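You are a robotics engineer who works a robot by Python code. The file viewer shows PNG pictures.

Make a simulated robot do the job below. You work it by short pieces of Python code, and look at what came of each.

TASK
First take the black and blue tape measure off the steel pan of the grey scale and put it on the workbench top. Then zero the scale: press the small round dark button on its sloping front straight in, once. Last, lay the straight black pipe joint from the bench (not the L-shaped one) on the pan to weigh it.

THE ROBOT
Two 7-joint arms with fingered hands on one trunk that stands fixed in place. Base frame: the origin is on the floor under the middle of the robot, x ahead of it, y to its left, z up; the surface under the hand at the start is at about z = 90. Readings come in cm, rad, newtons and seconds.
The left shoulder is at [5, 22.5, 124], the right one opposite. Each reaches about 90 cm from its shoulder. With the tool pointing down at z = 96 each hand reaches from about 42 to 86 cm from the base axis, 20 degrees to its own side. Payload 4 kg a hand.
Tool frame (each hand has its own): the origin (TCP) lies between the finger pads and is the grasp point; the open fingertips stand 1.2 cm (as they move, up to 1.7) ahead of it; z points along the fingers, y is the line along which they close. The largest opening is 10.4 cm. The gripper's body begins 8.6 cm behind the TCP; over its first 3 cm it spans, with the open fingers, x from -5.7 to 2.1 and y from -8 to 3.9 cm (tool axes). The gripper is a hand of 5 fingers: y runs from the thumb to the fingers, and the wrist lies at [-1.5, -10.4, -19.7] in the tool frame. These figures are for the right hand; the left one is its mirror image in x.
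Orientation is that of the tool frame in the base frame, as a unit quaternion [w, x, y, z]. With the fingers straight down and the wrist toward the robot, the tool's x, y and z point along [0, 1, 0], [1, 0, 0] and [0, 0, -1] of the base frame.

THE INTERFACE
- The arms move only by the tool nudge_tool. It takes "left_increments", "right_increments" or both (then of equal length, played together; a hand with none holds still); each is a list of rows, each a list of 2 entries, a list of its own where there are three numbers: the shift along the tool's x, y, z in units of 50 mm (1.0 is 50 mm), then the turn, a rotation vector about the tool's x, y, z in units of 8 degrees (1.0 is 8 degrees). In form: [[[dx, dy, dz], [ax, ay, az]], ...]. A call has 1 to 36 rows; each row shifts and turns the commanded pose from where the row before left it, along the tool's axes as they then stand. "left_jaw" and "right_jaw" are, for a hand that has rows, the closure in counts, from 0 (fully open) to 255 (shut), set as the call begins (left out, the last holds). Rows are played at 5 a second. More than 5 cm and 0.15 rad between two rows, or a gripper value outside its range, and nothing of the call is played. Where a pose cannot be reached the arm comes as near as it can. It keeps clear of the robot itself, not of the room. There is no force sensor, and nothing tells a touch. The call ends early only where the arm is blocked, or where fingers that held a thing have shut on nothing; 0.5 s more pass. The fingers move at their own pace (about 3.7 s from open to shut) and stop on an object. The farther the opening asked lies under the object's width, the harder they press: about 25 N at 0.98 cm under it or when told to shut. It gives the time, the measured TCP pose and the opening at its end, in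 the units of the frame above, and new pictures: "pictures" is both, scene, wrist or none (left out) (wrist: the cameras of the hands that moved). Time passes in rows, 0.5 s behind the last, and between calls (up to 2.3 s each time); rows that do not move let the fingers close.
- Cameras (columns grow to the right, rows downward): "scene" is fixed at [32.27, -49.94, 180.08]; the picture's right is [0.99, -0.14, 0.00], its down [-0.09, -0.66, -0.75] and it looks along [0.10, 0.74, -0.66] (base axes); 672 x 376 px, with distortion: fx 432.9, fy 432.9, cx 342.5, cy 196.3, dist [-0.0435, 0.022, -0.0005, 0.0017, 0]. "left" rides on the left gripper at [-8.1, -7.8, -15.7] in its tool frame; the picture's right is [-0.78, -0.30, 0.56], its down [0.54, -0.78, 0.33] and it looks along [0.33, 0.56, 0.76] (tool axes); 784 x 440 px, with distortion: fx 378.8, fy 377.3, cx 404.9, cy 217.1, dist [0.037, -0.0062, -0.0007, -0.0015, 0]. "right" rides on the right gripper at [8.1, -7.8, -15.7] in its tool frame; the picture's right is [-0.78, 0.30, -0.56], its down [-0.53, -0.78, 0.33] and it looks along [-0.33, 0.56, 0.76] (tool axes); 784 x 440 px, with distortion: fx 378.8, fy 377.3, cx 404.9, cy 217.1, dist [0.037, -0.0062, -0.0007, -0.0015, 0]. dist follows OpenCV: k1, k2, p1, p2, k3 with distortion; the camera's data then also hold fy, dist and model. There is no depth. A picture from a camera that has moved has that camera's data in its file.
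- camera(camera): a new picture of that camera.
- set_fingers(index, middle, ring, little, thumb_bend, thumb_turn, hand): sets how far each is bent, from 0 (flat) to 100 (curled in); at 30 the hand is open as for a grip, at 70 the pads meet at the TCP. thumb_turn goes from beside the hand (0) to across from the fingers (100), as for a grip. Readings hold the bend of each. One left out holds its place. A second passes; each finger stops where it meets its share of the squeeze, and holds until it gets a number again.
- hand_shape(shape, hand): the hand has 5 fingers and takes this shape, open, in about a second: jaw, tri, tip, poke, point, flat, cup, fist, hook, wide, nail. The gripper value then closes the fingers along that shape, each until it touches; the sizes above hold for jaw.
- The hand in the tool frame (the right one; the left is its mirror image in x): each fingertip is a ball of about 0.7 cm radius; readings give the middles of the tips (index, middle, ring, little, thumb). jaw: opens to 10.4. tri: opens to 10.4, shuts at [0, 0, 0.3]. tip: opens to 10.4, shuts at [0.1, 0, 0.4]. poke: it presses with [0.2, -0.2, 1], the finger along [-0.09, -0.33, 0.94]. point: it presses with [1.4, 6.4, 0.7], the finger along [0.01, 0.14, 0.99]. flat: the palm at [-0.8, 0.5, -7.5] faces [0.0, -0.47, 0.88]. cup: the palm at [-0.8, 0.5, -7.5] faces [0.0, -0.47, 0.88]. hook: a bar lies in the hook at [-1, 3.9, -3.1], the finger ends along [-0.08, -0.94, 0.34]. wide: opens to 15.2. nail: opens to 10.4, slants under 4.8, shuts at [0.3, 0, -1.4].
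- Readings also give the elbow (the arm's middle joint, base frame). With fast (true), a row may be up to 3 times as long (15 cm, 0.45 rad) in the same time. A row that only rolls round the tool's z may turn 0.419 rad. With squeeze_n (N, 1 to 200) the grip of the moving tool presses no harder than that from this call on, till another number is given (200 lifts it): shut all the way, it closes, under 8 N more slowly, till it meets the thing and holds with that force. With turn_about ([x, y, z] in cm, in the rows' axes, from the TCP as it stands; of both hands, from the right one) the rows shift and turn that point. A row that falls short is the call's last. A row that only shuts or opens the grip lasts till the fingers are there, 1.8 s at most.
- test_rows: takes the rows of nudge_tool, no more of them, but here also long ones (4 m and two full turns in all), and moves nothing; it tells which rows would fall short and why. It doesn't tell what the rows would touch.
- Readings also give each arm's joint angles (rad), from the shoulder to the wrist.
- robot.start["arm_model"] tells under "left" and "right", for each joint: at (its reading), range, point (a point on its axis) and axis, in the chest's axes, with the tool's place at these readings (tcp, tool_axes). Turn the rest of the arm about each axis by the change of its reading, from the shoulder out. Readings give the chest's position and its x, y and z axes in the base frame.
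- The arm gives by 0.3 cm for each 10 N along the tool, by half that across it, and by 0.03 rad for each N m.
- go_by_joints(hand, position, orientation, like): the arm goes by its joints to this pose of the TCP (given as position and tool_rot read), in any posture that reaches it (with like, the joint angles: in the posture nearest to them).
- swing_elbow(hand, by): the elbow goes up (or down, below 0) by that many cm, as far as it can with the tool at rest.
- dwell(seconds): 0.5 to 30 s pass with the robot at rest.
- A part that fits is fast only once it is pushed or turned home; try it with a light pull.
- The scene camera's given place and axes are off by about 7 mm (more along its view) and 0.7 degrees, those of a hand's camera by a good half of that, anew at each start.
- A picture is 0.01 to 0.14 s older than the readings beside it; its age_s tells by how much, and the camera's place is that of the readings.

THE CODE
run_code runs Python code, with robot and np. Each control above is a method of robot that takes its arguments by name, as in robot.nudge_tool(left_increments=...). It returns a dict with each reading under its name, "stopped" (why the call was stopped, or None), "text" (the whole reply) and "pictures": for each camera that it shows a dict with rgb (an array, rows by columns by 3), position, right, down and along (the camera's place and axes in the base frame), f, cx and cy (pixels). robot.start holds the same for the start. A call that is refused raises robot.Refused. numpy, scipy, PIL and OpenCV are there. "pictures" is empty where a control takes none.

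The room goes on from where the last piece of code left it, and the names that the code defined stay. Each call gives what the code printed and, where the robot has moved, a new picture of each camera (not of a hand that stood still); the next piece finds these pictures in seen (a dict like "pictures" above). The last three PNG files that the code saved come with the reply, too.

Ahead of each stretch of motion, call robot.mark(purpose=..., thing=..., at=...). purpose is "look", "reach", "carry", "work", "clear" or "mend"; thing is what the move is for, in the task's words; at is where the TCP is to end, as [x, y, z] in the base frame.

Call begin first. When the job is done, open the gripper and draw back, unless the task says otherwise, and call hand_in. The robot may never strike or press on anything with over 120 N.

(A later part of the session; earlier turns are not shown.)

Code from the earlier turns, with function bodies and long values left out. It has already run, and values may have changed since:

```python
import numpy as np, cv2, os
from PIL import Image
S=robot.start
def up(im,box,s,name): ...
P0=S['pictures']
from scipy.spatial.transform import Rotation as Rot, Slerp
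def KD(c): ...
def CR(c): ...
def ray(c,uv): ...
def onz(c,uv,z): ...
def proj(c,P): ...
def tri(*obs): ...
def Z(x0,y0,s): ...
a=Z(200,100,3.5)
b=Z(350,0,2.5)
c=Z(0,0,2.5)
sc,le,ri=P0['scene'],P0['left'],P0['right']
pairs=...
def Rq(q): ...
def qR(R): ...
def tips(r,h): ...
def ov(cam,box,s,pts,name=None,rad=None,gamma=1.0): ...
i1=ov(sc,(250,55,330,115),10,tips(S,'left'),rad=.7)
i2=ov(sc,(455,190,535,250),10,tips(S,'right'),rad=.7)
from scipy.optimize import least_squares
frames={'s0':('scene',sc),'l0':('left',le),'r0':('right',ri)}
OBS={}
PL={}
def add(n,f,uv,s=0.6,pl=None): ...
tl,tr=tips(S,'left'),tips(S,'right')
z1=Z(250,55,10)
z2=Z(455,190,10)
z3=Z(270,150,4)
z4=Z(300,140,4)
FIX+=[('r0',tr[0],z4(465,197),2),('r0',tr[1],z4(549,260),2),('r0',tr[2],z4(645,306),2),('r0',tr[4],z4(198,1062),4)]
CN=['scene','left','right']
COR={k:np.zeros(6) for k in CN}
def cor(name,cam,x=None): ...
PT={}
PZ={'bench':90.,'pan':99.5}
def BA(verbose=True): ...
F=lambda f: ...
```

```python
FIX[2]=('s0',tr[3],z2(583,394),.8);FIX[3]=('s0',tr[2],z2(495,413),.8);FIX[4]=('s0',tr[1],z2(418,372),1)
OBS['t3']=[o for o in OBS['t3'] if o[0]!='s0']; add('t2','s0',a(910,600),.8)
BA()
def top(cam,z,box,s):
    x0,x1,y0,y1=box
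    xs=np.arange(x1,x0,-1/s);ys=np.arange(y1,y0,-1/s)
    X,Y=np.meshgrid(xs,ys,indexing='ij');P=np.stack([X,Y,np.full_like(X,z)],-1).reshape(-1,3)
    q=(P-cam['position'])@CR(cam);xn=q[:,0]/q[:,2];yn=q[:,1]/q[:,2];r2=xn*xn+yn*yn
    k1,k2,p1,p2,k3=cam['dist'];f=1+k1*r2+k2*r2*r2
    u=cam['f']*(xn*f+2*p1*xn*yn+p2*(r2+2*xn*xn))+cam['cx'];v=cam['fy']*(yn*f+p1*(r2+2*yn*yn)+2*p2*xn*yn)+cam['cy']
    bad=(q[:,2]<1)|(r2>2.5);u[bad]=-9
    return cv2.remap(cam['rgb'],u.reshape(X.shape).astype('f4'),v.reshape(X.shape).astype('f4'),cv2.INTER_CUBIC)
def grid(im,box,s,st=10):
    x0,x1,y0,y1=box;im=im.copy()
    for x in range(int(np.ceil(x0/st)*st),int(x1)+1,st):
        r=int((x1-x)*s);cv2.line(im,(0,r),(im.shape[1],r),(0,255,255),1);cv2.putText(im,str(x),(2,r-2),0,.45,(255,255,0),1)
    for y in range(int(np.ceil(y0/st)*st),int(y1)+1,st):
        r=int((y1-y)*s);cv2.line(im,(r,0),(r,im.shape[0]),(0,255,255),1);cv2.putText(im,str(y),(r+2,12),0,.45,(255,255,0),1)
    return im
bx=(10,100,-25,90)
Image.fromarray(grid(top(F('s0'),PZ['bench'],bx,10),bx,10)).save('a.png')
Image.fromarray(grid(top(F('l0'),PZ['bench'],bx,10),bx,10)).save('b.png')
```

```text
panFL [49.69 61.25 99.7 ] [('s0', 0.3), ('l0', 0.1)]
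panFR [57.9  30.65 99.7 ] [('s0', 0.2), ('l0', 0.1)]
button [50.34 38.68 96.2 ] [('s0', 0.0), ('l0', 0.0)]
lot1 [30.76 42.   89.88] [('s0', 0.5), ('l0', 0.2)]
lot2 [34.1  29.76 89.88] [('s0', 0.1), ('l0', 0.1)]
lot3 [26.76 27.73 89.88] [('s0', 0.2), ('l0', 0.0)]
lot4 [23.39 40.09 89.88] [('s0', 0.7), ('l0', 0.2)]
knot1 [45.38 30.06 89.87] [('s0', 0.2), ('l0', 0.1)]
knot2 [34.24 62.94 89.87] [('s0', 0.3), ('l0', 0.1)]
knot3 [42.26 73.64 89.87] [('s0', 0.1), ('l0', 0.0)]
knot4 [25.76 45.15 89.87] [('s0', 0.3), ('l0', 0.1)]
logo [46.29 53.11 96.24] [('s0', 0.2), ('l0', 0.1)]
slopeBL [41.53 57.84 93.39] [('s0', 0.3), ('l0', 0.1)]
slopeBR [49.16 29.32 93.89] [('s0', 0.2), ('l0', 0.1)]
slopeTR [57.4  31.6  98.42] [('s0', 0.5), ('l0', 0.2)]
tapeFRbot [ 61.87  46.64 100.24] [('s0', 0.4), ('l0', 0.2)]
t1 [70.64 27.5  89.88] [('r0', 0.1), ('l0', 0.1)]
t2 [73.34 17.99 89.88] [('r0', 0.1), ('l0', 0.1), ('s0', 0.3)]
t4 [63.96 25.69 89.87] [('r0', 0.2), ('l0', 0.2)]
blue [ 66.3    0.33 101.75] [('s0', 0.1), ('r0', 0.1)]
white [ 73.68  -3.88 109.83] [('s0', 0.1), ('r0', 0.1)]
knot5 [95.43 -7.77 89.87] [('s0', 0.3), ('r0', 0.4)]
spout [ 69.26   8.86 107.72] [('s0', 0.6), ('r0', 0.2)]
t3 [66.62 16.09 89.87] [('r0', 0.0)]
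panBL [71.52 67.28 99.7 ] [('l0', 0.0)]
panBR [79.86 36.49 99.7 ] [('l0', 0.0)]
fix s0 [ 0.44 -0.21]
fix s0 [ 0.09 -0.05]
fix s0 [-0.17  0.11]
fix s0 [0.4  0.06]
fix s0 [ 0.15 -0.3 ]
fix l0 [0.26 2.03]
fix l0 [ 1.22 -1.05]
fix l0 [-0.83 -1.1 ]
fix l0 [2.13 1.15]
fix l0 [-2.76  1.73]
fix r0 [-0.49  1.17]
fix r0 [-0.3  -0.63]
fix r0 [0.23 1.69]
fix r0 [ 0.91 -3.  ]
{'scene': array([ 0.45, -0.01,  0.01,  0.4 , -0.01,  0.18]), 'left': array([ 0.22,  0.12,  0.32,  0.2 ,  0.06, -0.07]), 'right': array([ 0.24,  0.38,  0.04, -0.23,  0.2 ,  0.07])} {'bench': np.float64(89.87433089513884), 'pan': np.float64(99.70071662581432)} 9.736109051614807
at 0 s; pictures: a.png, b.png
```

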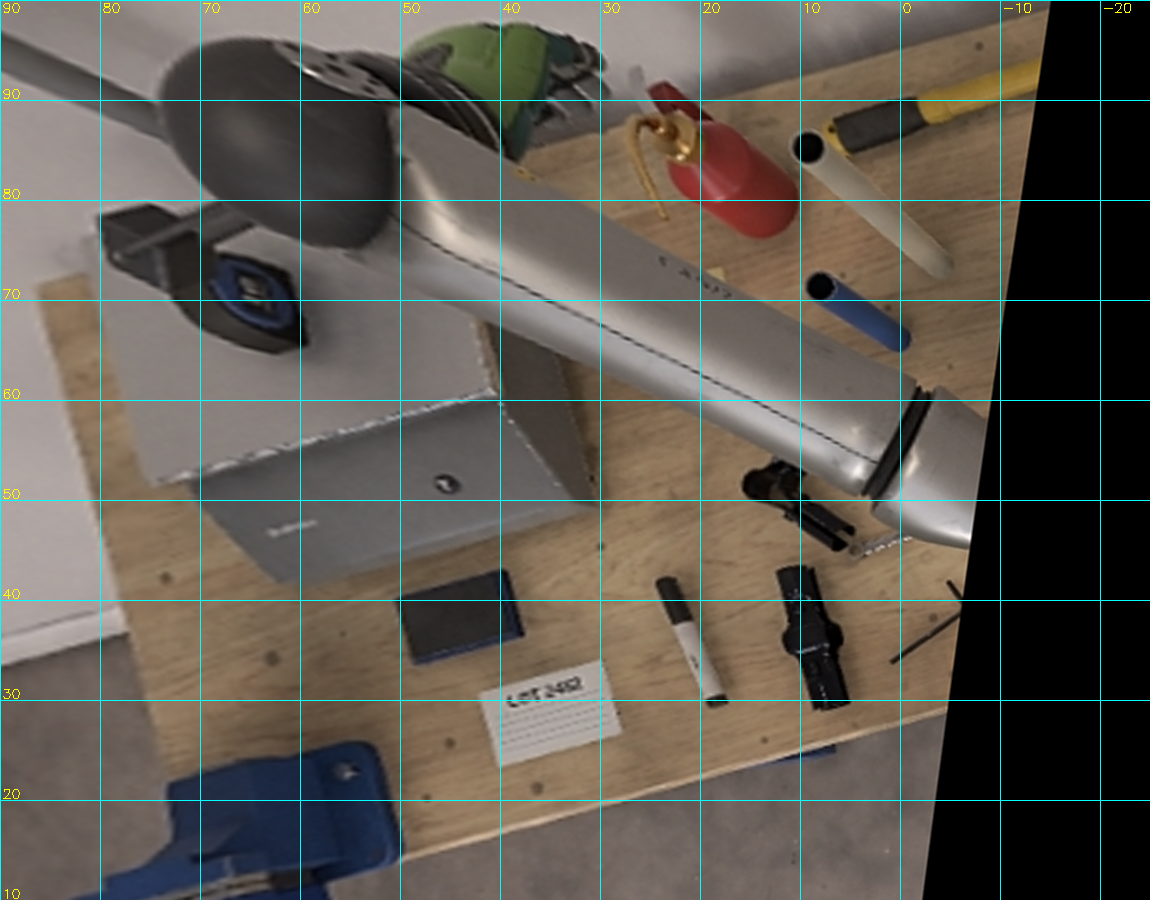

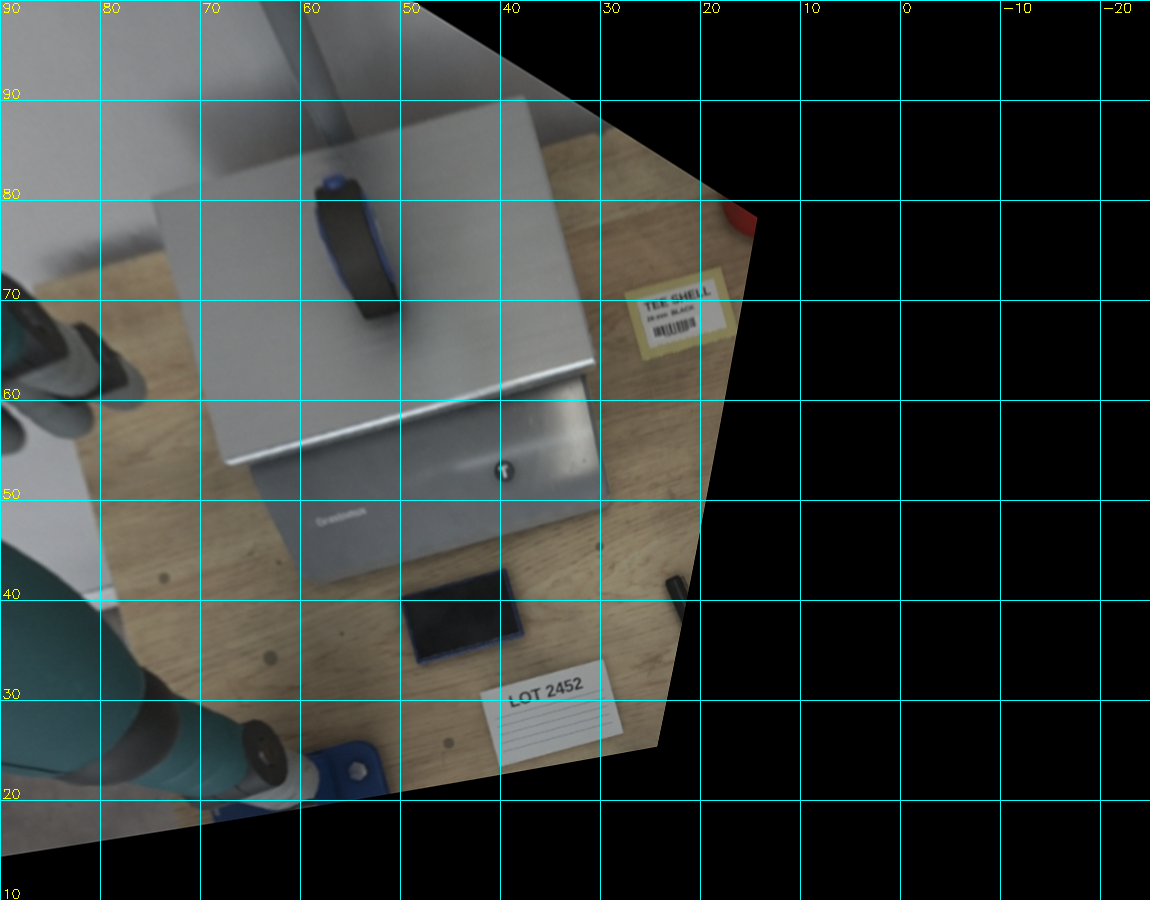

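```python
za=Z(375,125,14);zb=Z(455,65,11)
for uv in [(300,738),(575,660),(225,655)]: print('s',onz(F('s0'),za(*uv),100.15))
for uv in [(665,735),(460,838)]: print('l',onz(F('l0'),zb(*uv),100.15))
print('label',tri((F('s0'),za(450,580)),(F('l0'),zb(525,365))))
print('pole',tri((F('s0'),a(865,160)),(F('l0'),b(300,100))), onz(F('l0'),b(330,165),100))
pole=np.array([77.3,52.3])
def onplane(cam,uv,p0,n):
    o,d=ray(cam,uv);return o+d*((np.array(p0)-o)@n)/(d@n)
ex=np.array([np.cos(np.radians(15)),np.sin(np.radians(15)),0]);ey=np.array([-ex[1],ex[0],0]);ez=np.array([0,0,1.])
for uv in [(439,54),(475,79),(468,111),(434,84)]: print('disp',onplane(F('s0'),uv,[75,51.7,0],ex))
AM=S['arm_model']['left'];chest=np.array(S['chest position'])
def fk(q,AM=AM):
    R=np.eye(3);t=np.zeros(3);pts=[]
    for i in range(7):
        p=np.array(AM['point'][i]);ax=np.array(AM['axis'][i]);ax=ax/np.linalg.norm(ax)
        pts.append(R@p+t+chest)
        Ri=cv2.Rodrigues(ax*(q[i]-AM['at'][i]))[0]
        t=t+R@(p-Ri@p);R=R@Ri
    return R@np.array(AM['tcp'])+t+chest,R@np.array(AM['tool_axes']).T,np.array(pts)
lo,hi=np.array(AM['range']).T
def ik(p,R,q0,w=.05):
    def r(q):
        P,Rr,_=fk(q);return np.concatenate([P-p,30*cv2.Rodrigues(Rr@R.T)[0].ravel(),w*(q-q0)])
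    o=least_squares(r,np.clip(q0,lo+.03,hi-.03),bounds=(lo+.02,hi-.02));return o.x,np.linalg.norm(o.fun[:6])
def ori(yaw,tilt=0,tdir=15):
    y=np.array([np.cos(np.radians(yaw)),np.sin(np.radians(yaw)),0]);z=np.array([0,0,-1.]);R=np.array([np.cross(y,z),y,z]).T
    d=np.array([np.cos(np.radians(tdir)),np.sin(np.radians(tdir)),0])
    return Rot.from_rotvec(np.cross(z,d)*np.radians(tilt)).as_matrix()@R
def sim(ways,q):
    q=np.array(q)
    for nm,p1,R1 in ways:
        p0,R0,_=fk(q);sl=Slerp([0,1],Rot.from_matrix([R0,R1]));m=0;q00=q
        for t in np.linspace(0,1,9)[1:]:
            q,e=ik(p0+(np.array(p1)-p0)*t,sl(t).as_matrix(),q);m=max(m,e)
        pts=fk(q)[2];print(nm,q,'err %.2f'%m,'elb',pts[3],'wr',pts[5],'dq %.1f'%np.abs(q-q00).sum())
for yaw in (107,-73):
    print(yaw)
    sim([('tape',[65,49,104],ori(yaw,25,17)),('put',[34,58,94],ori(yaw,25,17)),('btn',[50,38.7,97],ori(yaw,28)),('pipe',[36,8,92],ori(yaw-4)),('pan',[63,47,102],ori(yaw if yaw>0 else -20))],S['left_joint angles'])
```

```text
s [ 61.93  46.81 100.15]
s [ 68.38  48.59 100.15]
s [ 60.99  49.82 100.15]
l [ 61.95  46.64 100.15]
l [ 61.17  49.47 100.15]
label (array([ 64.98,  46.91, 104.16]), array([0.25, 0.25]))
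pole (array([ 78.03,  52.23, 105.55]), array([0.7, 0.7])) [ 76.56  52.1  100.  ]
disp [ 73.54  57.15 132.84]
disp [ 77.68  41.71 132.82]
disp [ 77.65  41.81 123.97]
disp [ 73.47  57.43 123.98]
107
tape [-1.02  2.52  0.45  1.35 -1.69  1.21 -0.48] err 0.00 elb [ 30.68  42.15 137.61] wr [ 58.78  36.18 121.25] dq 5.8
put [-0.55  2.32 -0.51  2.19 -2.45  0.9   0.31] err 0.00 elb [ 18.54  48.87 142.77] wr [ 27.78  45.18 111.24] dq 4.3
btn [-1.    2.43  0.47  2.03 -1.98  1.39  0.18] err 0.00 elb [ 28.73  44.74 137.14] wr [ 42.8   25.91 113.89] dq 2.8
pipe [-1.13  2.55  0.92  2.27 -1.42  1.42  0.15] err 13.40 elb [ 32.54  40.81 135.68] wr [ 35.41  12.29 119.21] dq 1.6
pan [-1.13  2.55  0.58  1.14 -1.44  1.46 -0.93] err 1.67 elb [ 32.49  41.22 135.14] wr [ 62.68  36.93 122.39] dq 2.6
-73
tape [-0.98  2.5  -0.1   1.04 -2.52 -0.95 -2.41] err 6.34 elb [ 29.26  43.65 137.97] wr [ 55.28  56.95 122.52] dq 7.6
put [-0.1   2.05 -0.95  1.66 -2.79 -0.8  -2.91] err 0.00 elb [  7.66  54.28 138.61] wr [ 24.28  65.95 112.52] dq 3.7
btn [-0.58  2.15 -0.12  1.89 -2.73 -0.3  -2.64] err 0.00 elb [ 17.09  51.87 138.88] wr [ 39.31  46.7  114.96] dq 2.5
pipe [-1.12  2.54  0.57  2.26 -2.4   0.18 -2.34] err 0.00 elb [ 32.24  41.44 135.38] wr [ 35.12  18.52 111.73] dq 3.1
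pan [-0.88  2.54 -0.12  1.28 -2.62 -0.53 -1.36] err 0.00 elb [ 28.52  42.35 140.86] wr [ 53.7   51.99 121.73] dq 3.8
at 0 s; pictures: none, as the robot has not moved
```

```python
cur={'p':np.array(S['left_position'],float),'R':Rq(S['left_tool_rot'])}; last=S
def rows_from(poses,p0=None,R0=None):
    p=cur['p'] if p0 is None else p0;R=cur['R'] if R0 is None else R0;rows=[]
    for p1,R1 in poses:
        rows.append([(R.T@(p1-p)/5).tolist(),(Rot.from_matrix(R.T@R1).as_rotvec()/np.radians(8)).tolist()]);p,R=p1,R1
    return rows
def path(ways,v=3.,w=.12,sm=0.12,p0=None,R0=None,ease=True):
    from scipy.ndimage import gaussian_filter1d
    ps=[cur['p'] if p0 is None else p0]+[np.array(x[0],float) for x in ways];Rs=[cur['R'] if R0 is None else R0]+[x[1] for x in ways]
    d=[max(np.linalg.norm(ps[i+1]-ps[i])/v,Rot.from_matrix(Rs[i].T@Rs[i+1]).magnitude()/w,1e-3) for i in range(len(ways))]
    T=np.concatenate([[0],np.cumsum(d)]);N=400;tt=np.linspace(0,T[-1],N)
    P=np.stack([np.interp(tt,T,np.array(ps)[:,k]) for k in range(3)],1)
    Q=Slerp(T,Rot.from_matrix(Rs))(np.clip(tt,0,T[-1])).as_quat()
    for i in range(1,N):
        if Q[i]@Q[i-1]<0:Q[i]*=-1
    X=np.hstack([P,Q])
    if len(ways)>1 and sm:
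        E=np.vstack([2*X[0]-X[:0:-1],X,2*X[-1]-X[-2::-1]]);X=gaussian_filter1d(E,min(sm*N/2,N*1.0/T[-1]),axis=0)[N-1:2*N-1]
    n=int(np.ceil(T[-1]))+(2 if ease else 0);wt=np.ones(n)
    if ease and n>=4: wt[[0,-1]]=.33;wt[[1,-2]]=.67
    s=np.cumsum(wt)/wt.sum()*T[-1]
    Y=np.stack([np.interp(s,tt,X[:,k]) for k in range(7)],1)
    out=[(y[:3],Rot.from_quat(y[3:]).as_matrix()) for y in Y];out[-1]=(ps[-1],Rs[-1]);return out
def show(r):
    print('t',r['clock'],'stopped',r['stopped'],'pos',r['left_position'],'cmd',cur['p'],'roterr %.3f'%Rot.from_matrix(Rq(r['left_tool_rot']).T@cur['R']).magnitude(),'w',r['left_width'])
    print('q',r['left_joint angles'],'elbow',r['left_elbow'],'bend',r['left_bend'],'tips',r['left_fingertips'])
def play(poses,**k):
    global last
    r=robot.nudge_tool(left_increments=rows_from(poses),**k);cur['p'],cur['R']=poses[-1];last=r;show(r)
    if r['stopped']:print(r['text'])
    return r
def test(poses,**k):
    r=robot.test_rows(left_increments=rows_from(poses));print(len(poses),r['text'])
tapeC=np.array([64.75,49.1,103.9])
for tilt in (20,30):
    Rg=ori(-74.5,tilt,15.5)
    pre=tapeC-Rg[:,2]*9
    ps=path([(pre,Rg)]);test(ps+[(tapeC,Rg)])
    test(ps+[(tapeC,Rg),(tapeC+[0,0,5],Rg),(np.array([57.5,21,108]),Rg),(np.array([57.5,21,93.7]),Rg),(np.array([55,21,108]),Rg),(np.array([48,38,103]),Rg),(np.array([50,38.7,97]),Rg),(np.array([48,38,103]),Rg),(np.array([36,8,102]),ori(-77)),(np.array([36,8,91.5]),ori(-77)),(np.array([36,8,106]),ori(-77)),(np.array([63,47,102]),ori(-20))])
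bx=(35,90,-10,45)
Image.fromarray(grid(top(F('r0'),91.5,bx,15),bx,15,5)).save('a.png')
```

```text
18 left hand would fall short: row 8, 9, 10, 11, 12, 13, 14, 15, 16, 17, 18 (row 8: joint 7 at its end (1 is at the shoulder); short by 2.2 cm and 0.105 rad; another posture of the arm reaches the last pose)
left fingertips at the last pose, as now bent (base frame): [[65.9, 43.3, 103.4], [67.5, 43.7, 103.9], [68.9, 44.0, 104.9], [69.5, 44.5, 107.2], [63.3, 54.8, 103.7]]
29 left hand would fall short: row 8, 9, 10, 11, 12, 13, 14, 15, 16, 17, 18, 19, 20, 21, 22, 23, 24, 25, 26, 27, 28, 29 (row 8: joint 7 at its end (1 is at the shoulder); short by 2.2 cm and 0.105 rad; another posture of the arm reaches the last pose)
left fingertips at the last pose, as now bent (base frame): [[68.2, 44.4, 101.7], [68.9, 46.0, 101.6], [69.6, 47.5, 102.0], [69.8, 49.1, 103.9], [57.5, 49.0, 101.8]]
19 left hand would fall short: row 8, 9, 10, 11, 12, 13, 14, 15, 16, 17, 18, 19 (row 8: joint 7 at its end (1 is at the shoulder); short by 0.7 cm and 0.035 rad; another posture of the arm reaches the last pose)
left fingertips at the last pose, as now bent (base frame): [[65.9, 43.4, 103.4], [67.4, 43.7, 104.1], [68.7, 43.9, 105.3], [68.9, 44.3, 107.7], [63.3, 54.8, 103.8]]
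30 left hand would fall short: row 8, 9, 10, 11, 12, 13, 14, 15, 16, 17, 18, 19, 20, 21, 22, 23, 24, 25, 26, 27, 28, 29, 30 (row 8: joint 7 at its end (1 is at the shoulder); short by 0.7 cm and 0.035 rad; another posture of the arm reaches the last pose)
left fingertips at the last pose, as now bent (base frame): [[68.2, 44.4, 101.7], [68.9, 46.0, 101.6], [69.6, 47.6, 102.0], [69.8, 49.1, 103.9], [57.4, 49.0, 101.8]]
at 0 s; pictures: scene, a.png
```

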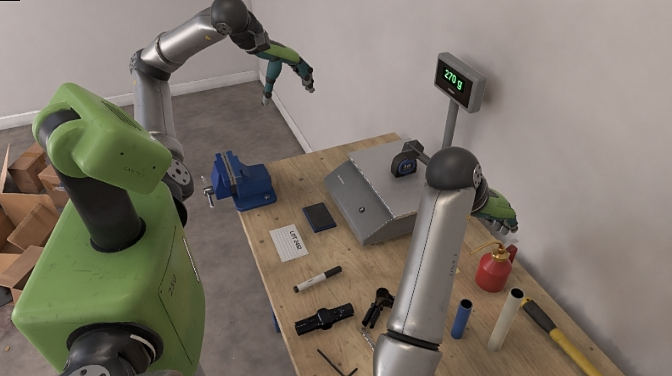

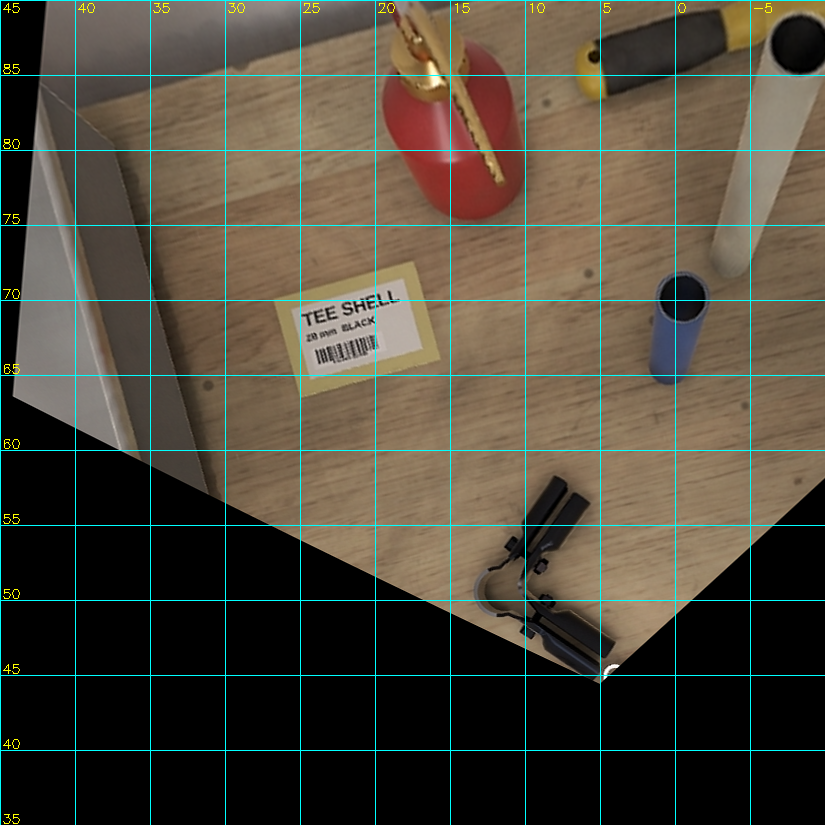

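```python
rng=np.random.default_rng(0)
def sols(p,R,n=40):
    out=[]
    for i in range(n):
        q,e=ik(np.array(p,float),R,rng.uniform(lo,hi),.01)
        if e<.05: out.append(np.r_[q,fk(q)[2][3],min((q-lo).min(),(hi-q).min())])
    out=np.array(out);return out[np.argsort(out[:,9])] if len(out) else out
for yaw in (-74.5,105.5):
  for nm,p,R in [('tape',tapeC,ori(yaw,28 if yaw<0 else 10)),('pipe',[36,8,91.5],ori(yaw-3))]:
    o=sols(p,R);print(yaw,nm);print(o[o[:,10]>.15][::2])
```

```text
-74.5 tape
[[  0.95   0.44   0.46   1.09  -2.48   1.84   1.31  31.39  38.34 107.32   0.16]
 [  0.9    0.89  -0.31   1.09   1.46  -1.43  -1.6   23.91  49.24 111.63   0.58]
 [  0.92   0.92  -0.38   1.09  -1.62   1.4    1.54  23.5   49.87 112.41   0.61]
 [  0.96   0.97  -0.5    1.09  -1.53   1.34   1.54  22.95  50.74 113.68   0.67]
 [  1.29   1.12  -1.17   1.09  -1.14   1.11   1.49  21.54  53.12 120.05   0.89]
 [  1.6    1.14  -1.69   1.09   2.28  -0.99  -1.74  21.54  53.39 124.32   0.58]
 [  1.85   1.1   -2.11   1.09  -0.6    0.91   1.29  22.06  52.87 127.92   0.45]
 [  2.     0.3    2.41   1.09   1.46   1.29   0.41  35.69  33.99 136.52   0.16]]
-74.5 pipe
[[  0.15   0.23  -0.27   2.25   0.85  -1.82  -0.62  12.07  29.96  90.58   0.19]
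 [  0.41   0.68  -0.67   2.25   1.08  -1.37  -0.32  17.48  43.65  99.09   0.27]
 [  0.48   0.75  -0.77   2.25   1.11  -1.29  -0.28  18.58  45.27 101.18   0.27]
 [  0.83   0.91  -1.19   2.25   1.18  -1.02  -0.15  22.48  48.96 109.18   0.27]
 [  1.87   0.73  -2.4    2.25  -2.06   0.32  -2.78  31.11  44.92 130.7    0.17]]
105.5 tape
[[  1.03   0.09   0.35   1.12  -0.93  -1.78   1.24  35.8   26.34 107.8    0.23]
 [  1.08  -0.01   0.53   1.12   2.03   1.68  -1.96  36.64  23.25 109.01   0.32]
 [  1.15  -0.1    0.74   1.12  -1.31  -1.56   1.13  37.49  20.18 111.12   0.3 ]
 [  1.31  -0.23   1.1    1.12   1.5    1.35  -2.03  38.58  16.38 116.07   0.18]
 [  1.59   0.8   -1.63   1.12  -2.17   1.76  -0.97  30.85  46.16 124.34   0.25]
 [  1.77  -0.24   1.98   1.12   0.64   0.94  -1.78  38.93  15.97 130.05   0.16]
 [  1.78  -0.23   2.01   1.12   0.6    0.93  -1.76  38.88  16.18 130.52   0.17]
 [  1.87   0.73  -2.19   1.12   1.34  -1.55   2.26  31.41  44.5  130.93   0.38]]
105.5 pipe
[[  1.58   0.21  -1.97   1.92  -1.48   1.8    0.36  39.61  28.01 123.59   0.21]
 [  1.65   0.18  -2.04   1.92  -1.43   1.72   0.35  39.72  27.01 125.79   0.28]]
at 0 s; pictures: none, as the robot has not moved
```

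```python
A=np.array
for yaw,tilt in ((105.5,28),(105.5,35),(15.5,10)):
    Rg=ori(yaw,tilt,15.5)
    pre=tapeC-Rg[:,2]*9
    ps=[(pre,Rg),(tapeC,Rg),(tapeC+[0,0,5],Rg),(A([57.5,21,108]),Rg),(A([57.5,21,93.7]),Rg),(A([55,21,108]),Rg),(A([48,38,103]),Rg),(A([50,38.7,97]),Rg),(A([48,38,103]),Rg),(A([36,8,102]),ori(102,10)),(A([36,8,91.5]),ori(102,10)),(A([36,8,106]),ori(102,10)),(A([63,47,102]),ori(60,10,-30))]
    test(ps)
print(robot.test_rows(left_increments=rows_from(ps)).keys())
```

```text
13 left hand would fall short: row 4, 5, 6, 10, 11, 12, 13 (row 4: joint 1, 2 at its end (1 is at the shoulder); short by 6.8 cm and 0.0 rad; another posture of the arm reaches the last pose)
left fingertips at the last pose, as now bent (base frame): [[66.5, 51.7, 101.9], [65.1, 52.6, 101.5], [63.6, 53.5, 101.6], [61.9, 54.2, 103.2], [60.1, 41.8, 101.8]]
13 left hand would fall short: row 4, 5, 6, 10, 11, 12, 13 (row 4: joint 1, 2 at its end (1 is at the shoulder); short by 6.5 cm and 0.0 rad; another posture of the arm reaches the last pose)
left fingertips at the last pose, as now bent (base frame): [[66.5, 51.7, 101.9], [65.1, 52.6, 101.5], [63.6, 53.5, 101.6], [61.9, 54.2, 103.2], [60.1, 41.8, 101.9]]
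13 left hand would fall short: row 5, 10, 11, 12, 13 (row 5: joint 1, 2 at its end (1 is at the shoulder); short by 0.7 cm and 0.0 rad; another posture of the arm reaches the last pose)
left fingertips at the last pose, as now bent (base frame): [[66.5, 51.7, 101.8], [65.1, 52.6, 101.4], [63.6, 53.5, 101.5], [61.9, 54.2, 103.2], [60.1, 41.8, 101.8]]
dict_keys(['stopped', 'text', 'left hand would fall short', 'left fingertips at the last pose, as now bent (base frame)', 'pictures'])
at 0 s; pictures: scene
```

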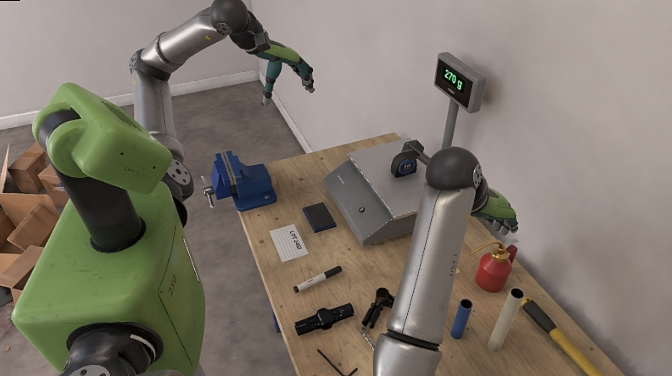

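```python
q0=A(S['left_joint angles'])
def best(p,R,q):
    mid=(lo+hi)/2;hr=(hi-lo)/2
    def r(q):
        P,Rr,_=fk(q);return np.concatenate([10*(P-p),300*cv2.Rodrigues(Rr@R.T)[0].ravel(),((q-mid)/hr)**4])
    o=least_squares(r,q,bounds=(lo,hi));q=o.x
    return q,np.linalg.norm(o.fun[:6])/10,min((q-lo).min(),(hi-q).min())
qa=A([1.5,.8,-1.5,1.3,-2.1,1.7,-.9])
for tilt in (15,25,35):
    Rg=ori(105.5,tilt,15.5)
    for nm,p,R in [('pre',tapeC-Rg[:,2]*10,Rg),('tape',tapeC,Rg),('over',[57.5,21,108],Rg),('put',[57.5,21,93.7],Rg),('put2',[33.5,57,93.7],Rg),('btn',[50,38.7,97],Rg),('pipe',[36,8,91.5],ori(101,tilt-15,11)),('pipeup',[36,8,104],ori(101,tilt-15,11))]:
        q,e,m=best(A(p,float),R,qa);print(tilt,nm,q,'e%.2f m%.2f'%(e,m),fk(q)[2][3],fk(q)[2][5])
Rg=ori(105.5,25,15.5);q1=best(tapeC-Rg[:,2]*10,Rg,qa)[0]
for t in np.linspace(0,1,9):
    P,R,pts=fk(q0+(q1-q0)*t);print(P,R[:,2],'cam',P+R@[-8.1,-7.8,-15.7],'elb',pts[3])
```

```text
15 pre [ 2.    0.85 -2.03  1.32 -1.93  1.74 -0.85] e0.00 m0.26 [ 27.59  47.64 133.36] [ 58.73  36.59 132.23]
15 tape [ 1.59  0.84 -1.66  1.21 -2.19  1.72 -0.87] e0.00 m0.29 [ 29.77  47.29 124.5 ] [ 61.22  37.29 122.57]
15 over [ 2.06  0.36 -2.2   1.58 -1.49  1.73 -0.2 ] e0.00 m0.27 [ 34.96  33.45 138.61] [ 53.97   9.18 126.67]
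15 put [ 1.69  0.39 -2.1   1.52 -1.77  1.7  -0.08] e0.00 m0.31 [ 37.95  34.04 127.15] [ 53.97   9.18 112.37]
15 put2 [ 0.73  1.73 -1.21  2.16 -2.36  1.47 -0.54] e0.00 m0.36 [  3.09  57.34 127.29] [ 29.97  45.18 112.37]
15 btn [ 1.77  0.96 -2.08  1.91 -2.01  1.75 -0.25] e0.00 m0.26 [ 26.17  50.24 127.31] [ 46.47  26.88 115.67]
15 pipe [ 1.72  0.14 -2.11  1.92 -1.39  1.64  0.32] e0.00 m0.37 [ 39.67  25.63 128.24] [ 36.52  -2.54 111.23]
15 pipeup [ 2.11  0.14 -2.09  2.   -1.06  1.63  0.19] e0.00 m0.38 [ 35.52  25.6  141.05] [ 36.52  -2.54 123.73]
25 pre [ 2.01  0.97 -2.03  1.56 -2.06  1.71 -0.64] e0.00 m0.30 [ 24.71  50.25 132.41] [ 54.12  35.32 130.21]
25 tape [ 1.72  0.9  -1.9   1.38 -2.18  1.58 -0.63] e0.00 m0.43 [ 28.06  48.72 127.  ] [ 58.19  36.45 121.15]
25 over [ 2.06  0.38 -2.21  1.69 -1.62  1.71 -0.01] e0.00 m0.29 [ 34.76  33.81 138.75] [ 50.94   8.34 125.25]
25 put [ 1.71  0.38 -2.16  1.62 -1.88  1.68  0.12] e0.00 m0.33 [ 38.    33.78 127.63] [ 50.94   8.34 110.94]
25 put2 [ 0.72  1.78 -1.3   2.23 -2.55  1.37 -0.33] e0.00 m0.29 [  1.94  57.14 128.38] [ 26.94  44.34 110.95]
25 btn [ 1.75  0.99 -2.1   2.01 -2.17  1.74 -0.08] e0.00 m0.26 [ 25.49  50.79 126.82] [ 43.44  26.04 114.25]
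25 pipe [ 1.74  0.08 -2.15  1.99 -1.47  1.64  0.52] e0.00 m0.37 [ 39.71  23.61 128.9 ] [ 33.18  -3.19 110.67]
25 pipeup [ 2.14  0.09 -2.09  2.07 -1.14  1.6   0.37] e0.00 m0.40 [ 35.1   23.91 142.01] [ 33.18  -3.19 123.17]
35 pre [ 1.9   1.08 -1.9   1.76 -2.26  1.73 -0.48] e0.00 m0.28 [ 22.45  52.44 129.29] [ 49.92  34.15 127.39]
35 tape [ 1.78  0.94 -2.02  1.51 -2.28  1.5  -0.42] e0.00 m0.51 [ 26.76  49.72 127.73] [ 55.45  35.68 119.2 ]
35 over [ 2.06  0.37 -2.22  1.79 -1.75  1.72  0.18] e0.00 m0.28 [ 34.9   33.75 138.52] [ 48.2    7.58 123.3 ]
35 put [ 1.68  0.37 -2.17  1.69 -2.03  1.72  0.29] e0.00 m0.29 [ 38.11  33.74 126.51] [ 48.2    7.58 109.  ]
35 put2 [-0.15  1.95 -0.73  2.27 -2.74  1.21  0.19] e0.00 m0.12 [  8.17  55.54 135.32] [ 24.2   43.58 109.  ]
35 btn [ 1.71  1.   -2.13  2.09 -2.35  1.76  0.08] e0.00 m0.25 [ 25.17  51.09 125.93] [ 40.7   25.28 112.3 ]
35 pipe [ 1.74  0.01 -2.18  2.04 -1.56  1.67  0.72] e0.00 m0.34 [ 39.72  21.23 128.79] [ 29.98  -3.81 109.52]
35 pipeup [ 2.15  0.03 -2.09  2.14 -1.23  1.6   0.56] e0.00 m0.38 [ 34.83  21.69 142.5 ] [ 29.98  -3.81 122.02]
[ 32.64  41.95 132.15] [ 0. -0. -1.] cam [ 29.26  31.23 147.85] elb [ -0.3   55.4  134.93]
[ 35.62  44.95 128.51] [ 0.04 -0.22 -0.97] cam [ 34.12  37.5  146.27] elb [  1.12  56.68 130.72]
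[ 39.3   46.42 124.21] [ 0.08 -0.38 -0.92] cam [ 39.4   42.14 143.04] elb [  3.75  57.37 127.24]
[ 43.42  46.42 119.78] [ 0.12 -0.47 -0.87] cam [ 44.96  44.56 138.94] elb [  7.3   57.45 124.82]
[ 47.61  45.41 115.74] [ 0.15 -0.49 -0.86] cam [ 50.38  44.85 134.84] elb [ 11.38  56.95 123.69]
[ 51.53  44.24 112.51] [ 0.18 -0.45 -0.88] cam [ 55.2   43.69 131.46] elb [ 15.56  55.91 123.97]
[ 55.04  43.83 110.55] [ 0.23 -0.33 -0.92] cam [ 59.07  42.06 129.35] elb [ 19.42  54.4  125.63]
[ 58.12  44.96 110.44] [ 0.31 -0.14 -0.94] cam [ 61.84  40.87 128.95] elb [ 22.58  52.49 128.52]
[ 60.68  47.97 112.96] [ 0.41  0.11 -0.91] cam [ 63.44  40.64 130.62] elb [ 24.71  50.25 132.41]
at 0 s; pictures: none, as the robot has not moved
```

```python
Rg=ori(105.5,25,15.5)
G=tapeC+ex*0.3+A([0,0,0.1])
pre=G-Rg[:,2]*12
q1=best(pre,Rg,qa)[0];print(q1)
robot.mark(purpose='reach',thing='black and blue tape measure',at=G.tolist())
r=robot.go_by_joints(hand='left',position=pre.tolist(),orientation=qR(Rg),like=q1.tolist())
cur['p'],cur['R']=pre,Rg;last=r;show(r);print(r['text'])
```

```text
[ 2.07  0.97 -2.05  1.57 -2.03  1.73 -0.66]
t 4.2 stopped None pos [60.16, 47.79, 114.93] cmd [ 60.15  47.82 114.88] roterr 0.008 w 10.38
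q [2.037, 0.976, -1.998, 1.571, -2.046, 1.747, -0.674] elbow [24.23, 50.42, 132.61] bend [30.0, 30.0, 30.0, 30.0, 30.0, 97.0] tips [[-0.59, 5.79, 0.29], [1.01, 5.86, 0.36], [2.81, 6.11, -0.02], [4.3, 5.69, -1.86], [-0.03, -5.92, 0.2]]
clock: 4.2
left_position: [60.16, 47.79, 114.93]
left_tool_rot: [0.213, -0.13, 0.968, 0.026]
left_width: 10.38
left_shape: jaw
left_bend: [30.0, 30.0, 30.0, 30.0, 30.0, 97.0]
left_fingertips: [[-0.59, 5.79, 0.29], [1.01, 5.86, 0.36], [2.81, 6.11, -0.02], [4.3, 5.69, -1.86], [-0.03, -5.92, 0.2]]
left_joint angles: [2.037, 0.976, -1.998, 1.571, -2.046, 1.747, -0.674]
left_elbow: [24.23, 50.42, 132.61]
right_position: [62.54, -0.01, 123.96]
right_tool_rot: [0.0, 0.527, 0.85, 0.0]
right_width: 10.38
right_shape: jaw
right_bend: [30.0, 30.0, 30.0, 30.0, 30.0, 97.0]
right_fingertips: [[0.6, 5.77, 0.25], [-1.09, 5.95, 0.35], [-2.85, 5.94, 0.03], [-4.33, 5.67, -1.84], [-0.02, -5.84, 0.18]]
right_joint angles: [1.569, 0.239, -0.948, 1.37, 1.068, -1.627, 0.501]
right_elbow: [39.5, -29.08, 125.21]
chest position: [-0.0, -0.02, 124.09]
chest axes: [[1.0, 0.0, 0.0], [0.0, 1.0, 0.0], [0.0, 0.0, 1.0]]
at 4 s; pictures: scene, left
```

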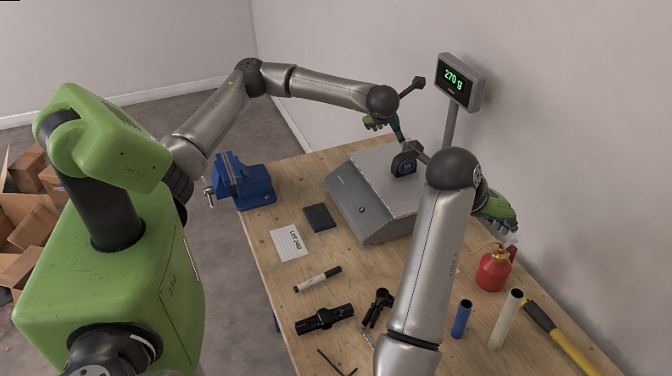

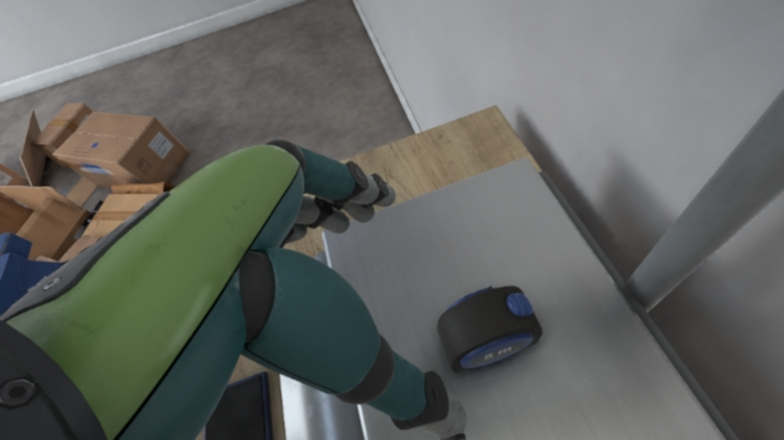

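```python
frames['l1']=('left',seen['left']);frames['s1']=('scene',seen['scene'])
pts=[tapeC+ex*3.4*np.cos(t)+ez*3.4*np.sin(t)+ey*s*1.52 for s in(-1,1) for t in np.linspace(0,np.pi,9)]+[A([*tapeC[:2],100.15])+ex*a_*3.35+ey*s*1.52 for a_ in(-1,1) for s in (-1,1)]+[tapeC-ey*1.8,PT['panBL'],PT['panFL']]
ov(F('l1'),(300,130,600,420),4,A(pts),'a.png',gamma=.7)
put=A([53,21.5,G[2]-10.2])
ps=[(G,Rg),(G+[-1,0,4],Rg),(A([53,21.5,108]),Rg),(put,Rg),(put-Rg[:,2]*9,Rg),(A([48,38,103]),Rg),(A([50,38.7,97]),Rg),(A([48,38,103]),Rg),(A([36,8,102]),ori(101,10)),(A([36,8,91.5]),ori(101,10)),(A([36,8,106]),ori(101,10)),(A([63,47,102]),ori(101,10))]
test(ps)
```

```text
12 every row is in reach
left fingertips at the last pose, as now bent (base frame): [[62.5, 52.8, 101.9], [60.9, 52.6, 101.5], [59.1, 52.4, 101.6], [57.4, 51.7, 103.2], [64.2, 41.2, 101.7]]
at 4 s; pictures: scene, a.png
```

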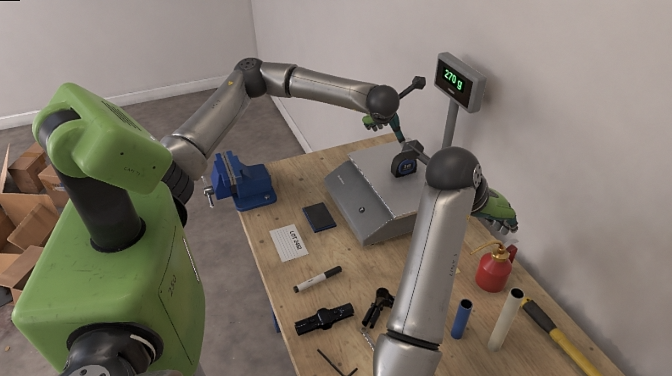

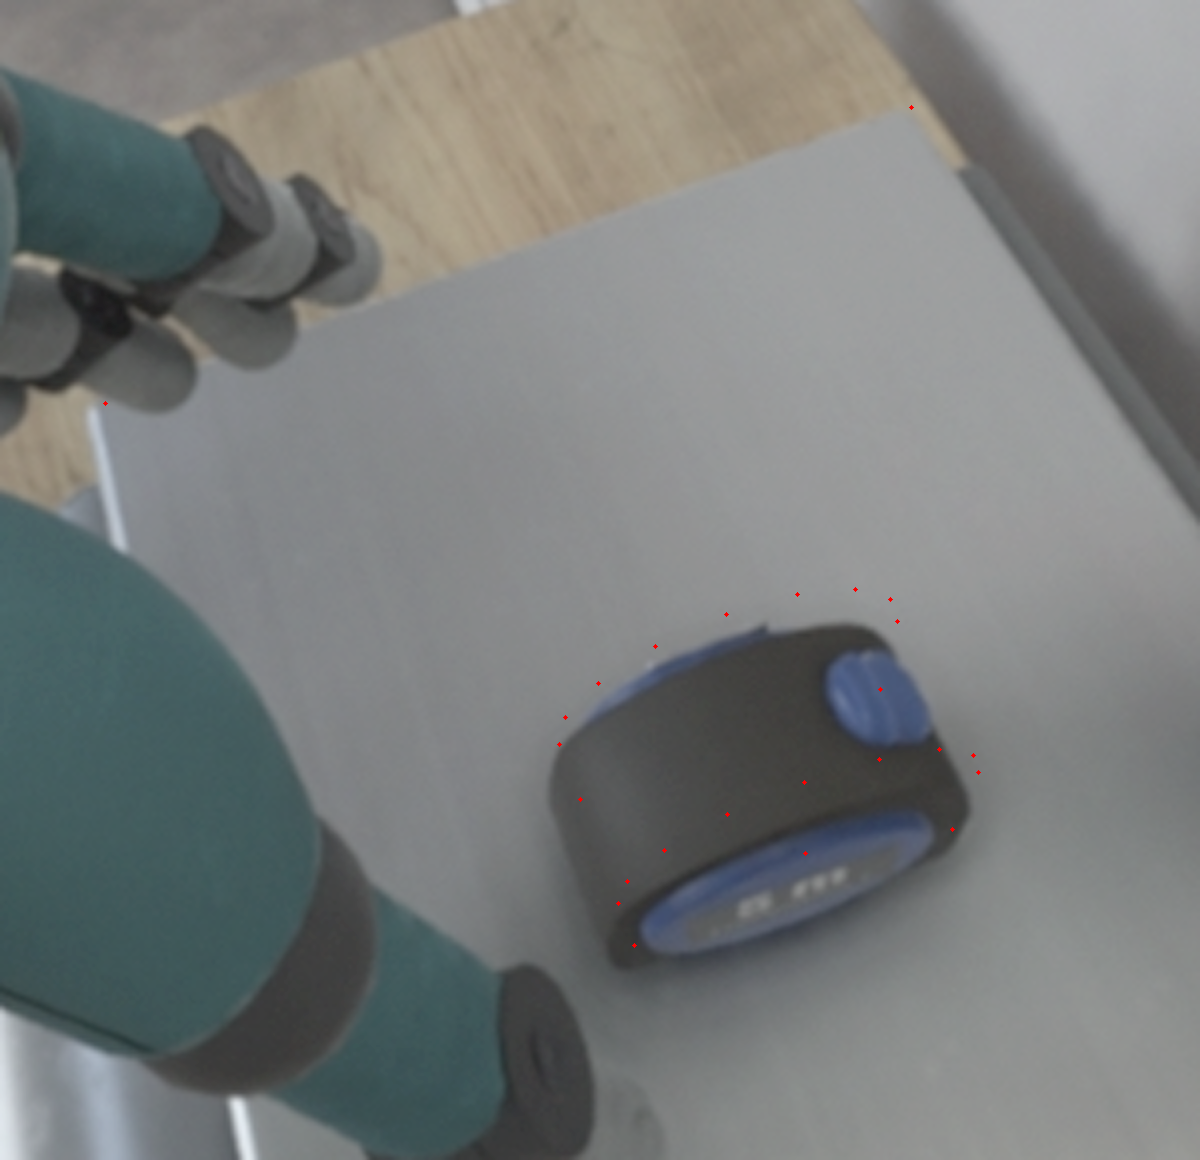

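```python
z=Z(300,130,4)
add('panBL','l1',z(905,109),.8);add('panFL','l1',z(92,410),1.5);add('tapeFRbot','l1',z(618,968),1.5)
add('label','l1',z(795,895),1.);add('label','s0',za(450,585),.6);add('label','l0',zb(535,390),1.5)
add('lock','l1',z(855,698),2);add('lock','l0',zb(290,228),1.5)
add('benchBL','l1',(496,105),1,'bench');add('benchBL','s0',a(680,115),.7);add('benchBL','l0',b(27,408),1)
BA()
for uv in [(618,968),(950,850)]: print(onz(F('l1'),z(*uv),PT['tapeFRbot'][2]))
for uv in [(700,660),(770,825)]: print(onz(F('l1'),z(*uv),106.9))
```

```text
panFL [49.63 60.97 99.98] [('s0', 0.3), ('l0', 0.3), ('l1', 1.0)]
panFR [57.82 30.58 99.97] [('s0', 0.4), ('l0', 0.1)]
button [50.36 38.59 96.34] [('s0', 0.1), ('l0', 0.0)]
lot1 [30.83 41.93 90.  ] [('s0', 0.4), ('l0', 0.2)]
lot2 [34.15 29.72 90.  ] [('s0', 0.1), ('l0', 0.1)]
lot3 [26.83 27.7  90.  ] [('s0', 0.1), ('l0', 0.0)]
lot4 [23.48 40.02 90.  ] [('s0', 0.7), ('l0', 0.2)]
knot1 [45.41 29.99 89.99] [('s0', 0.1), ('l0', 0.1)]
knot2 [34.33 62.8  90.  ] [('s0', 0.2), ('l0', 0.1)]
knot3 [42.34 73.46 90.  ] [('s0', 0.2), ('l0', 0.1)]
knot4 [25.85 45.07 90.  ] [('s0', 0.4), ('l0', 0.1)]
logo [46.3  52.95 96.44] [('s0', 0.1), ('l0', 0.1)]
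slopeBL [41.57 57.65 93.63] [('s0', 0.3), ('l0', 0.1)]
slopeBR [49.18 29.25 94.02] [('s0', 0.2), ('l0', 0.1)]
slopeTR [57.39 31.52 98.54] [('s0', 0.4), ('l0', 0.2)]
tapeFRbot [ 61.66  46.38 100.64] [('s0', 0.9), ('l0', 0.3), ('l1', 1.0)]
t1 [70.64 27.41 90.  ] [('r0', 0.1), ('l0', 0.1)]
t2 [73.32 17.92 90.01] [('r0', 0.2), ('l0', 0.2), ('s0', 0.4)]
t4 [63.97 25.6  89.99] [('r0', 0.2), ('l0', 0.3)]
blue [ 66.3    0.32 101.83] [('s0', 0.1), ('r0', 0.1)]
white [ 73.66  -3.89 109.88] [('s0', 0.1), ('r0', 0.1)]
knot5 [95.4  -7.79 89.99] [('s0', 0.4), ('r0', 0.4)]
spout [ 69.24   8.83 107.8 ] [('s0', 0.7), ('r0', 0.3)]
t3 [66.63 16.03 90.  ] [('r0', 0.0)]
panBL [71.36 67.03 99.98] [('l0', 0.3), ('l1', 0.2)]
panBR [79.66 36.37 99.98] [('l0', 0.0)]
label [ 64.93  46.69 104.07] [('l1', 0.4), ('s0', 0.4), ('l0', 1.3)]
lock [ 66.24  49.03 107.01] [('l1', 0.2), ('l0', 0.2)]
benchBL [71.57 86.31 89.99] [('l1', 0.7), ('s0', 0.7), ('l0', 0.4)]
fix s0 [ 0.48 -0.18]
fix s0 [0.12 0.05]
fix s0 [-0.09  0.15]
fix s0 [0.47 0.11]
fix s0 [ 0.22 -0.24]
fix l0 [-0.13  2.39]
fix l0 [ 0.79 -0.66]
fix l0 [-1.32 -0.7 ]
fix l0 [1.55 1.55]
fix l0 [-2.93  2.62]
fix r0 [-0.59  1.14]
fix r0 [-0.41 -0.65]
fix r0 [0.12 1.68]
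fix r0 [ 0.9  -2.94]
{'scene': array([0.3 , 0.1 , 0.02, 0.48, 0.08, 0.14]), 'left': array([ 0.21,  0.13,  0.36,  0.29,  0.14, -0.08]), 'right': array([ 0.22,  0.38,  0.05, -0.23,  0.27,  0.06])} {'bench': np.float64(89.99622488500663), 'pan': np.float64(99.97895030424154)} 13.415638268636943
[ 61.61  46.33 100.64]
[ 68.2   48.02 100.64]
[ 63.85  49.99 106.9 ]
[ 64.56  47.15 106.9 ]
at 4 s; pictures: none, as the robot has not moved
```

```python
tapeC=A([64.53,48.68,104.0]);G=tapeC+ex*0.25+A([0,0,0.2])
robot.mark(purpose='reach',thing='black and blue tape measure',at=G.tolist())
r=play(path([(G,Rg)],v=2.2),left_jaw=90)
hold=lambda n:[(cur['p'],cur['R'])]*n
r=play(hold(1),left_jaw=255,squeeze_n=20)
```

```text
t 6.3 stopped None pos [64.91, 48.66, 104.09] cmd [ 64.77  48.74 104.2 ] roterr 0.008 w 6.93
q [1.805, 0.874, -2.023, 1.375, -2.105, 1.536, -0.611] elbow [28.45, 48.1, 128.56] bend [44.0, 44.0, 44.0, 44.0, 43.0, 99.0] tips [[-0.54, 4.08, 0.36], [1.05, 4.13, 0.43], [2.72, 4.12, 0.01], [4.32, 4.23, -1.33], [0.0, -4.12, 0.26]]
t 8.8 stopped None pos [64.91, 48.63, 104.11] cmd [ 64.77  48.74 104.2 ] roterr 0.008 w 2.25
q [1.805, 0.873, -2.023, 1.375, -2.105, 1.538, -0.611] elbow [28.45, 48.1, 128.56] bend [61.0, 62.0, 63.0, 66.0, 59.0, 100.0] tips [[-0.53, 1.93, 0.37], [1.07, 1.78, 0.41], [2.83, 1.79, 0.01], [4.3, 1.47, -1.25], [-0.12, -2.33, 0.3]]
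at 9 s; pictures: scene, left
```

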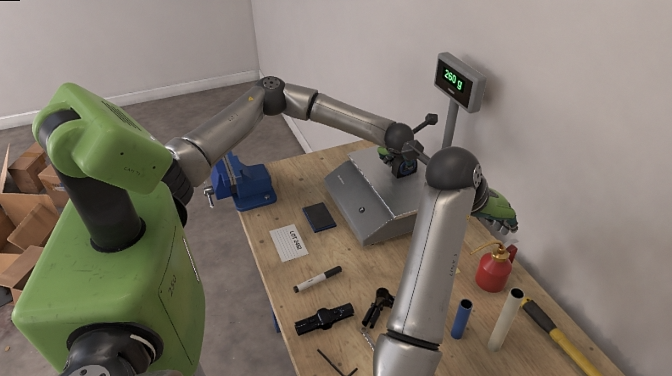

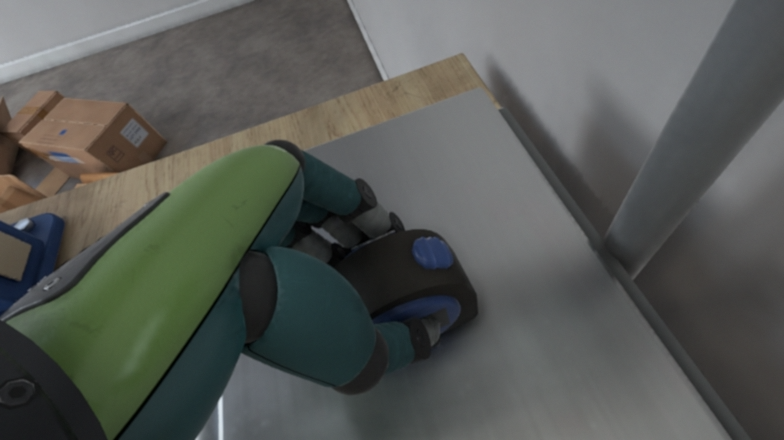

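```python
frames['l2']=('left',seen['left']);grip_read=r
put=A([53,21.5,G[2]-10.5])
robot.mark(purpose='carry',thing='black and blue tape measure',at=put.tolist())
ps=path([(G+[-.3,-.2,4.3],Rg),(A([53.3,22,107.5]),Rg),(put+[0,0,3],Rg)],v=2.5)
print(A([p for p,_ in ps]))
r=play(ps)
```

```text
[[ 64.69  48.64 104.93]
 [ 64.5   48.35 106.3 ]
 [ 64.02  47.37 107.72]
 [ 63.26  45.65 108.25]
 [ 62.35  43.51 108.3 ]
 [ 61.41  41.27 108.23]
 [ 60.47  39.03 108.14]
 [ 59.52  36.78 108.06]
 [ 58.57  34.53 107.97]
 [ 57.63  32.28 107.89]
 [ 56.68  30.03 107.8 ]
 [ 55.73  27.78 107.71]
 [ 54.81  25.59 107.57]
 [ 54.    23.68 107.11]
 [ 53.47  22.44 105.91]
 [ 53.24  21.92 103.92]
 [ 53.14  21.73 101.57]
 [ 53.07  21.61  99.14]
 [ 53.02  21.54  97.5 ]
 [ 53.    21.5   96.7 ]]
t 13.2 stopped None pos [52.95, 21.5, 96.7] cmd [53.  21.5 96.7] roterr 0.003 w 2.15
q [1.791, 0.447, -2.149, 1.829, -1.836, 1.74, 0.209] elbow [36.81, 36.55, 129.93] bend [61.0, 61.0, 62.0, 67.0, 59.0, 100.0] tips [[-0.5, 1.87, 0.37], [1.16, 1.94, 0.42], [2.67, 1.78, 0.04], [4.31, 1.42, -1.22], [-0.03, -2.27, 0.32]]
at 13 s; pictures: scene, left
```

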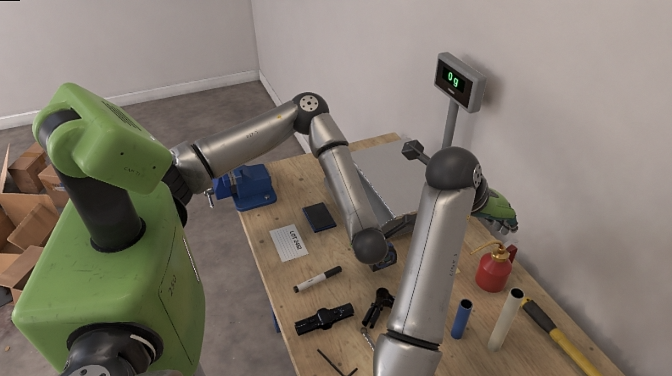

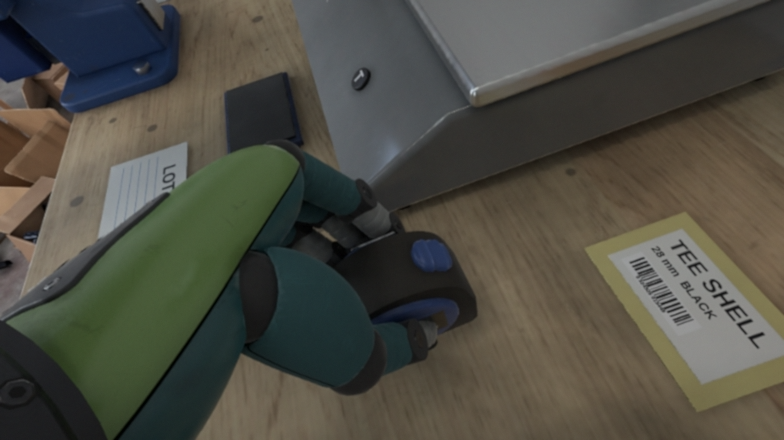

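```python
frames['l3']=('left',seen['left']);frames['s3']=('scene',seen['scene'])
ov(F('l3'),(280,0,560,220),5,A([PT[k] for k in('button','panFR','slopeBR','slopeTR','logo')]),'a.png',gamma=.7)
ov(F('l3'),(540,140,784,440),4,A([PT[k] for k in('t1','t3','t4')]),'b.png',gamma=.7)
ov(F('l3'),(40,0,320,220),4,A([PT[k] for k in('lot1','lot4','knot2','knot4')]),'c.png',gamma=.7);
```

```text
at 13 s; pictures: a.png, b.png, c.png
```

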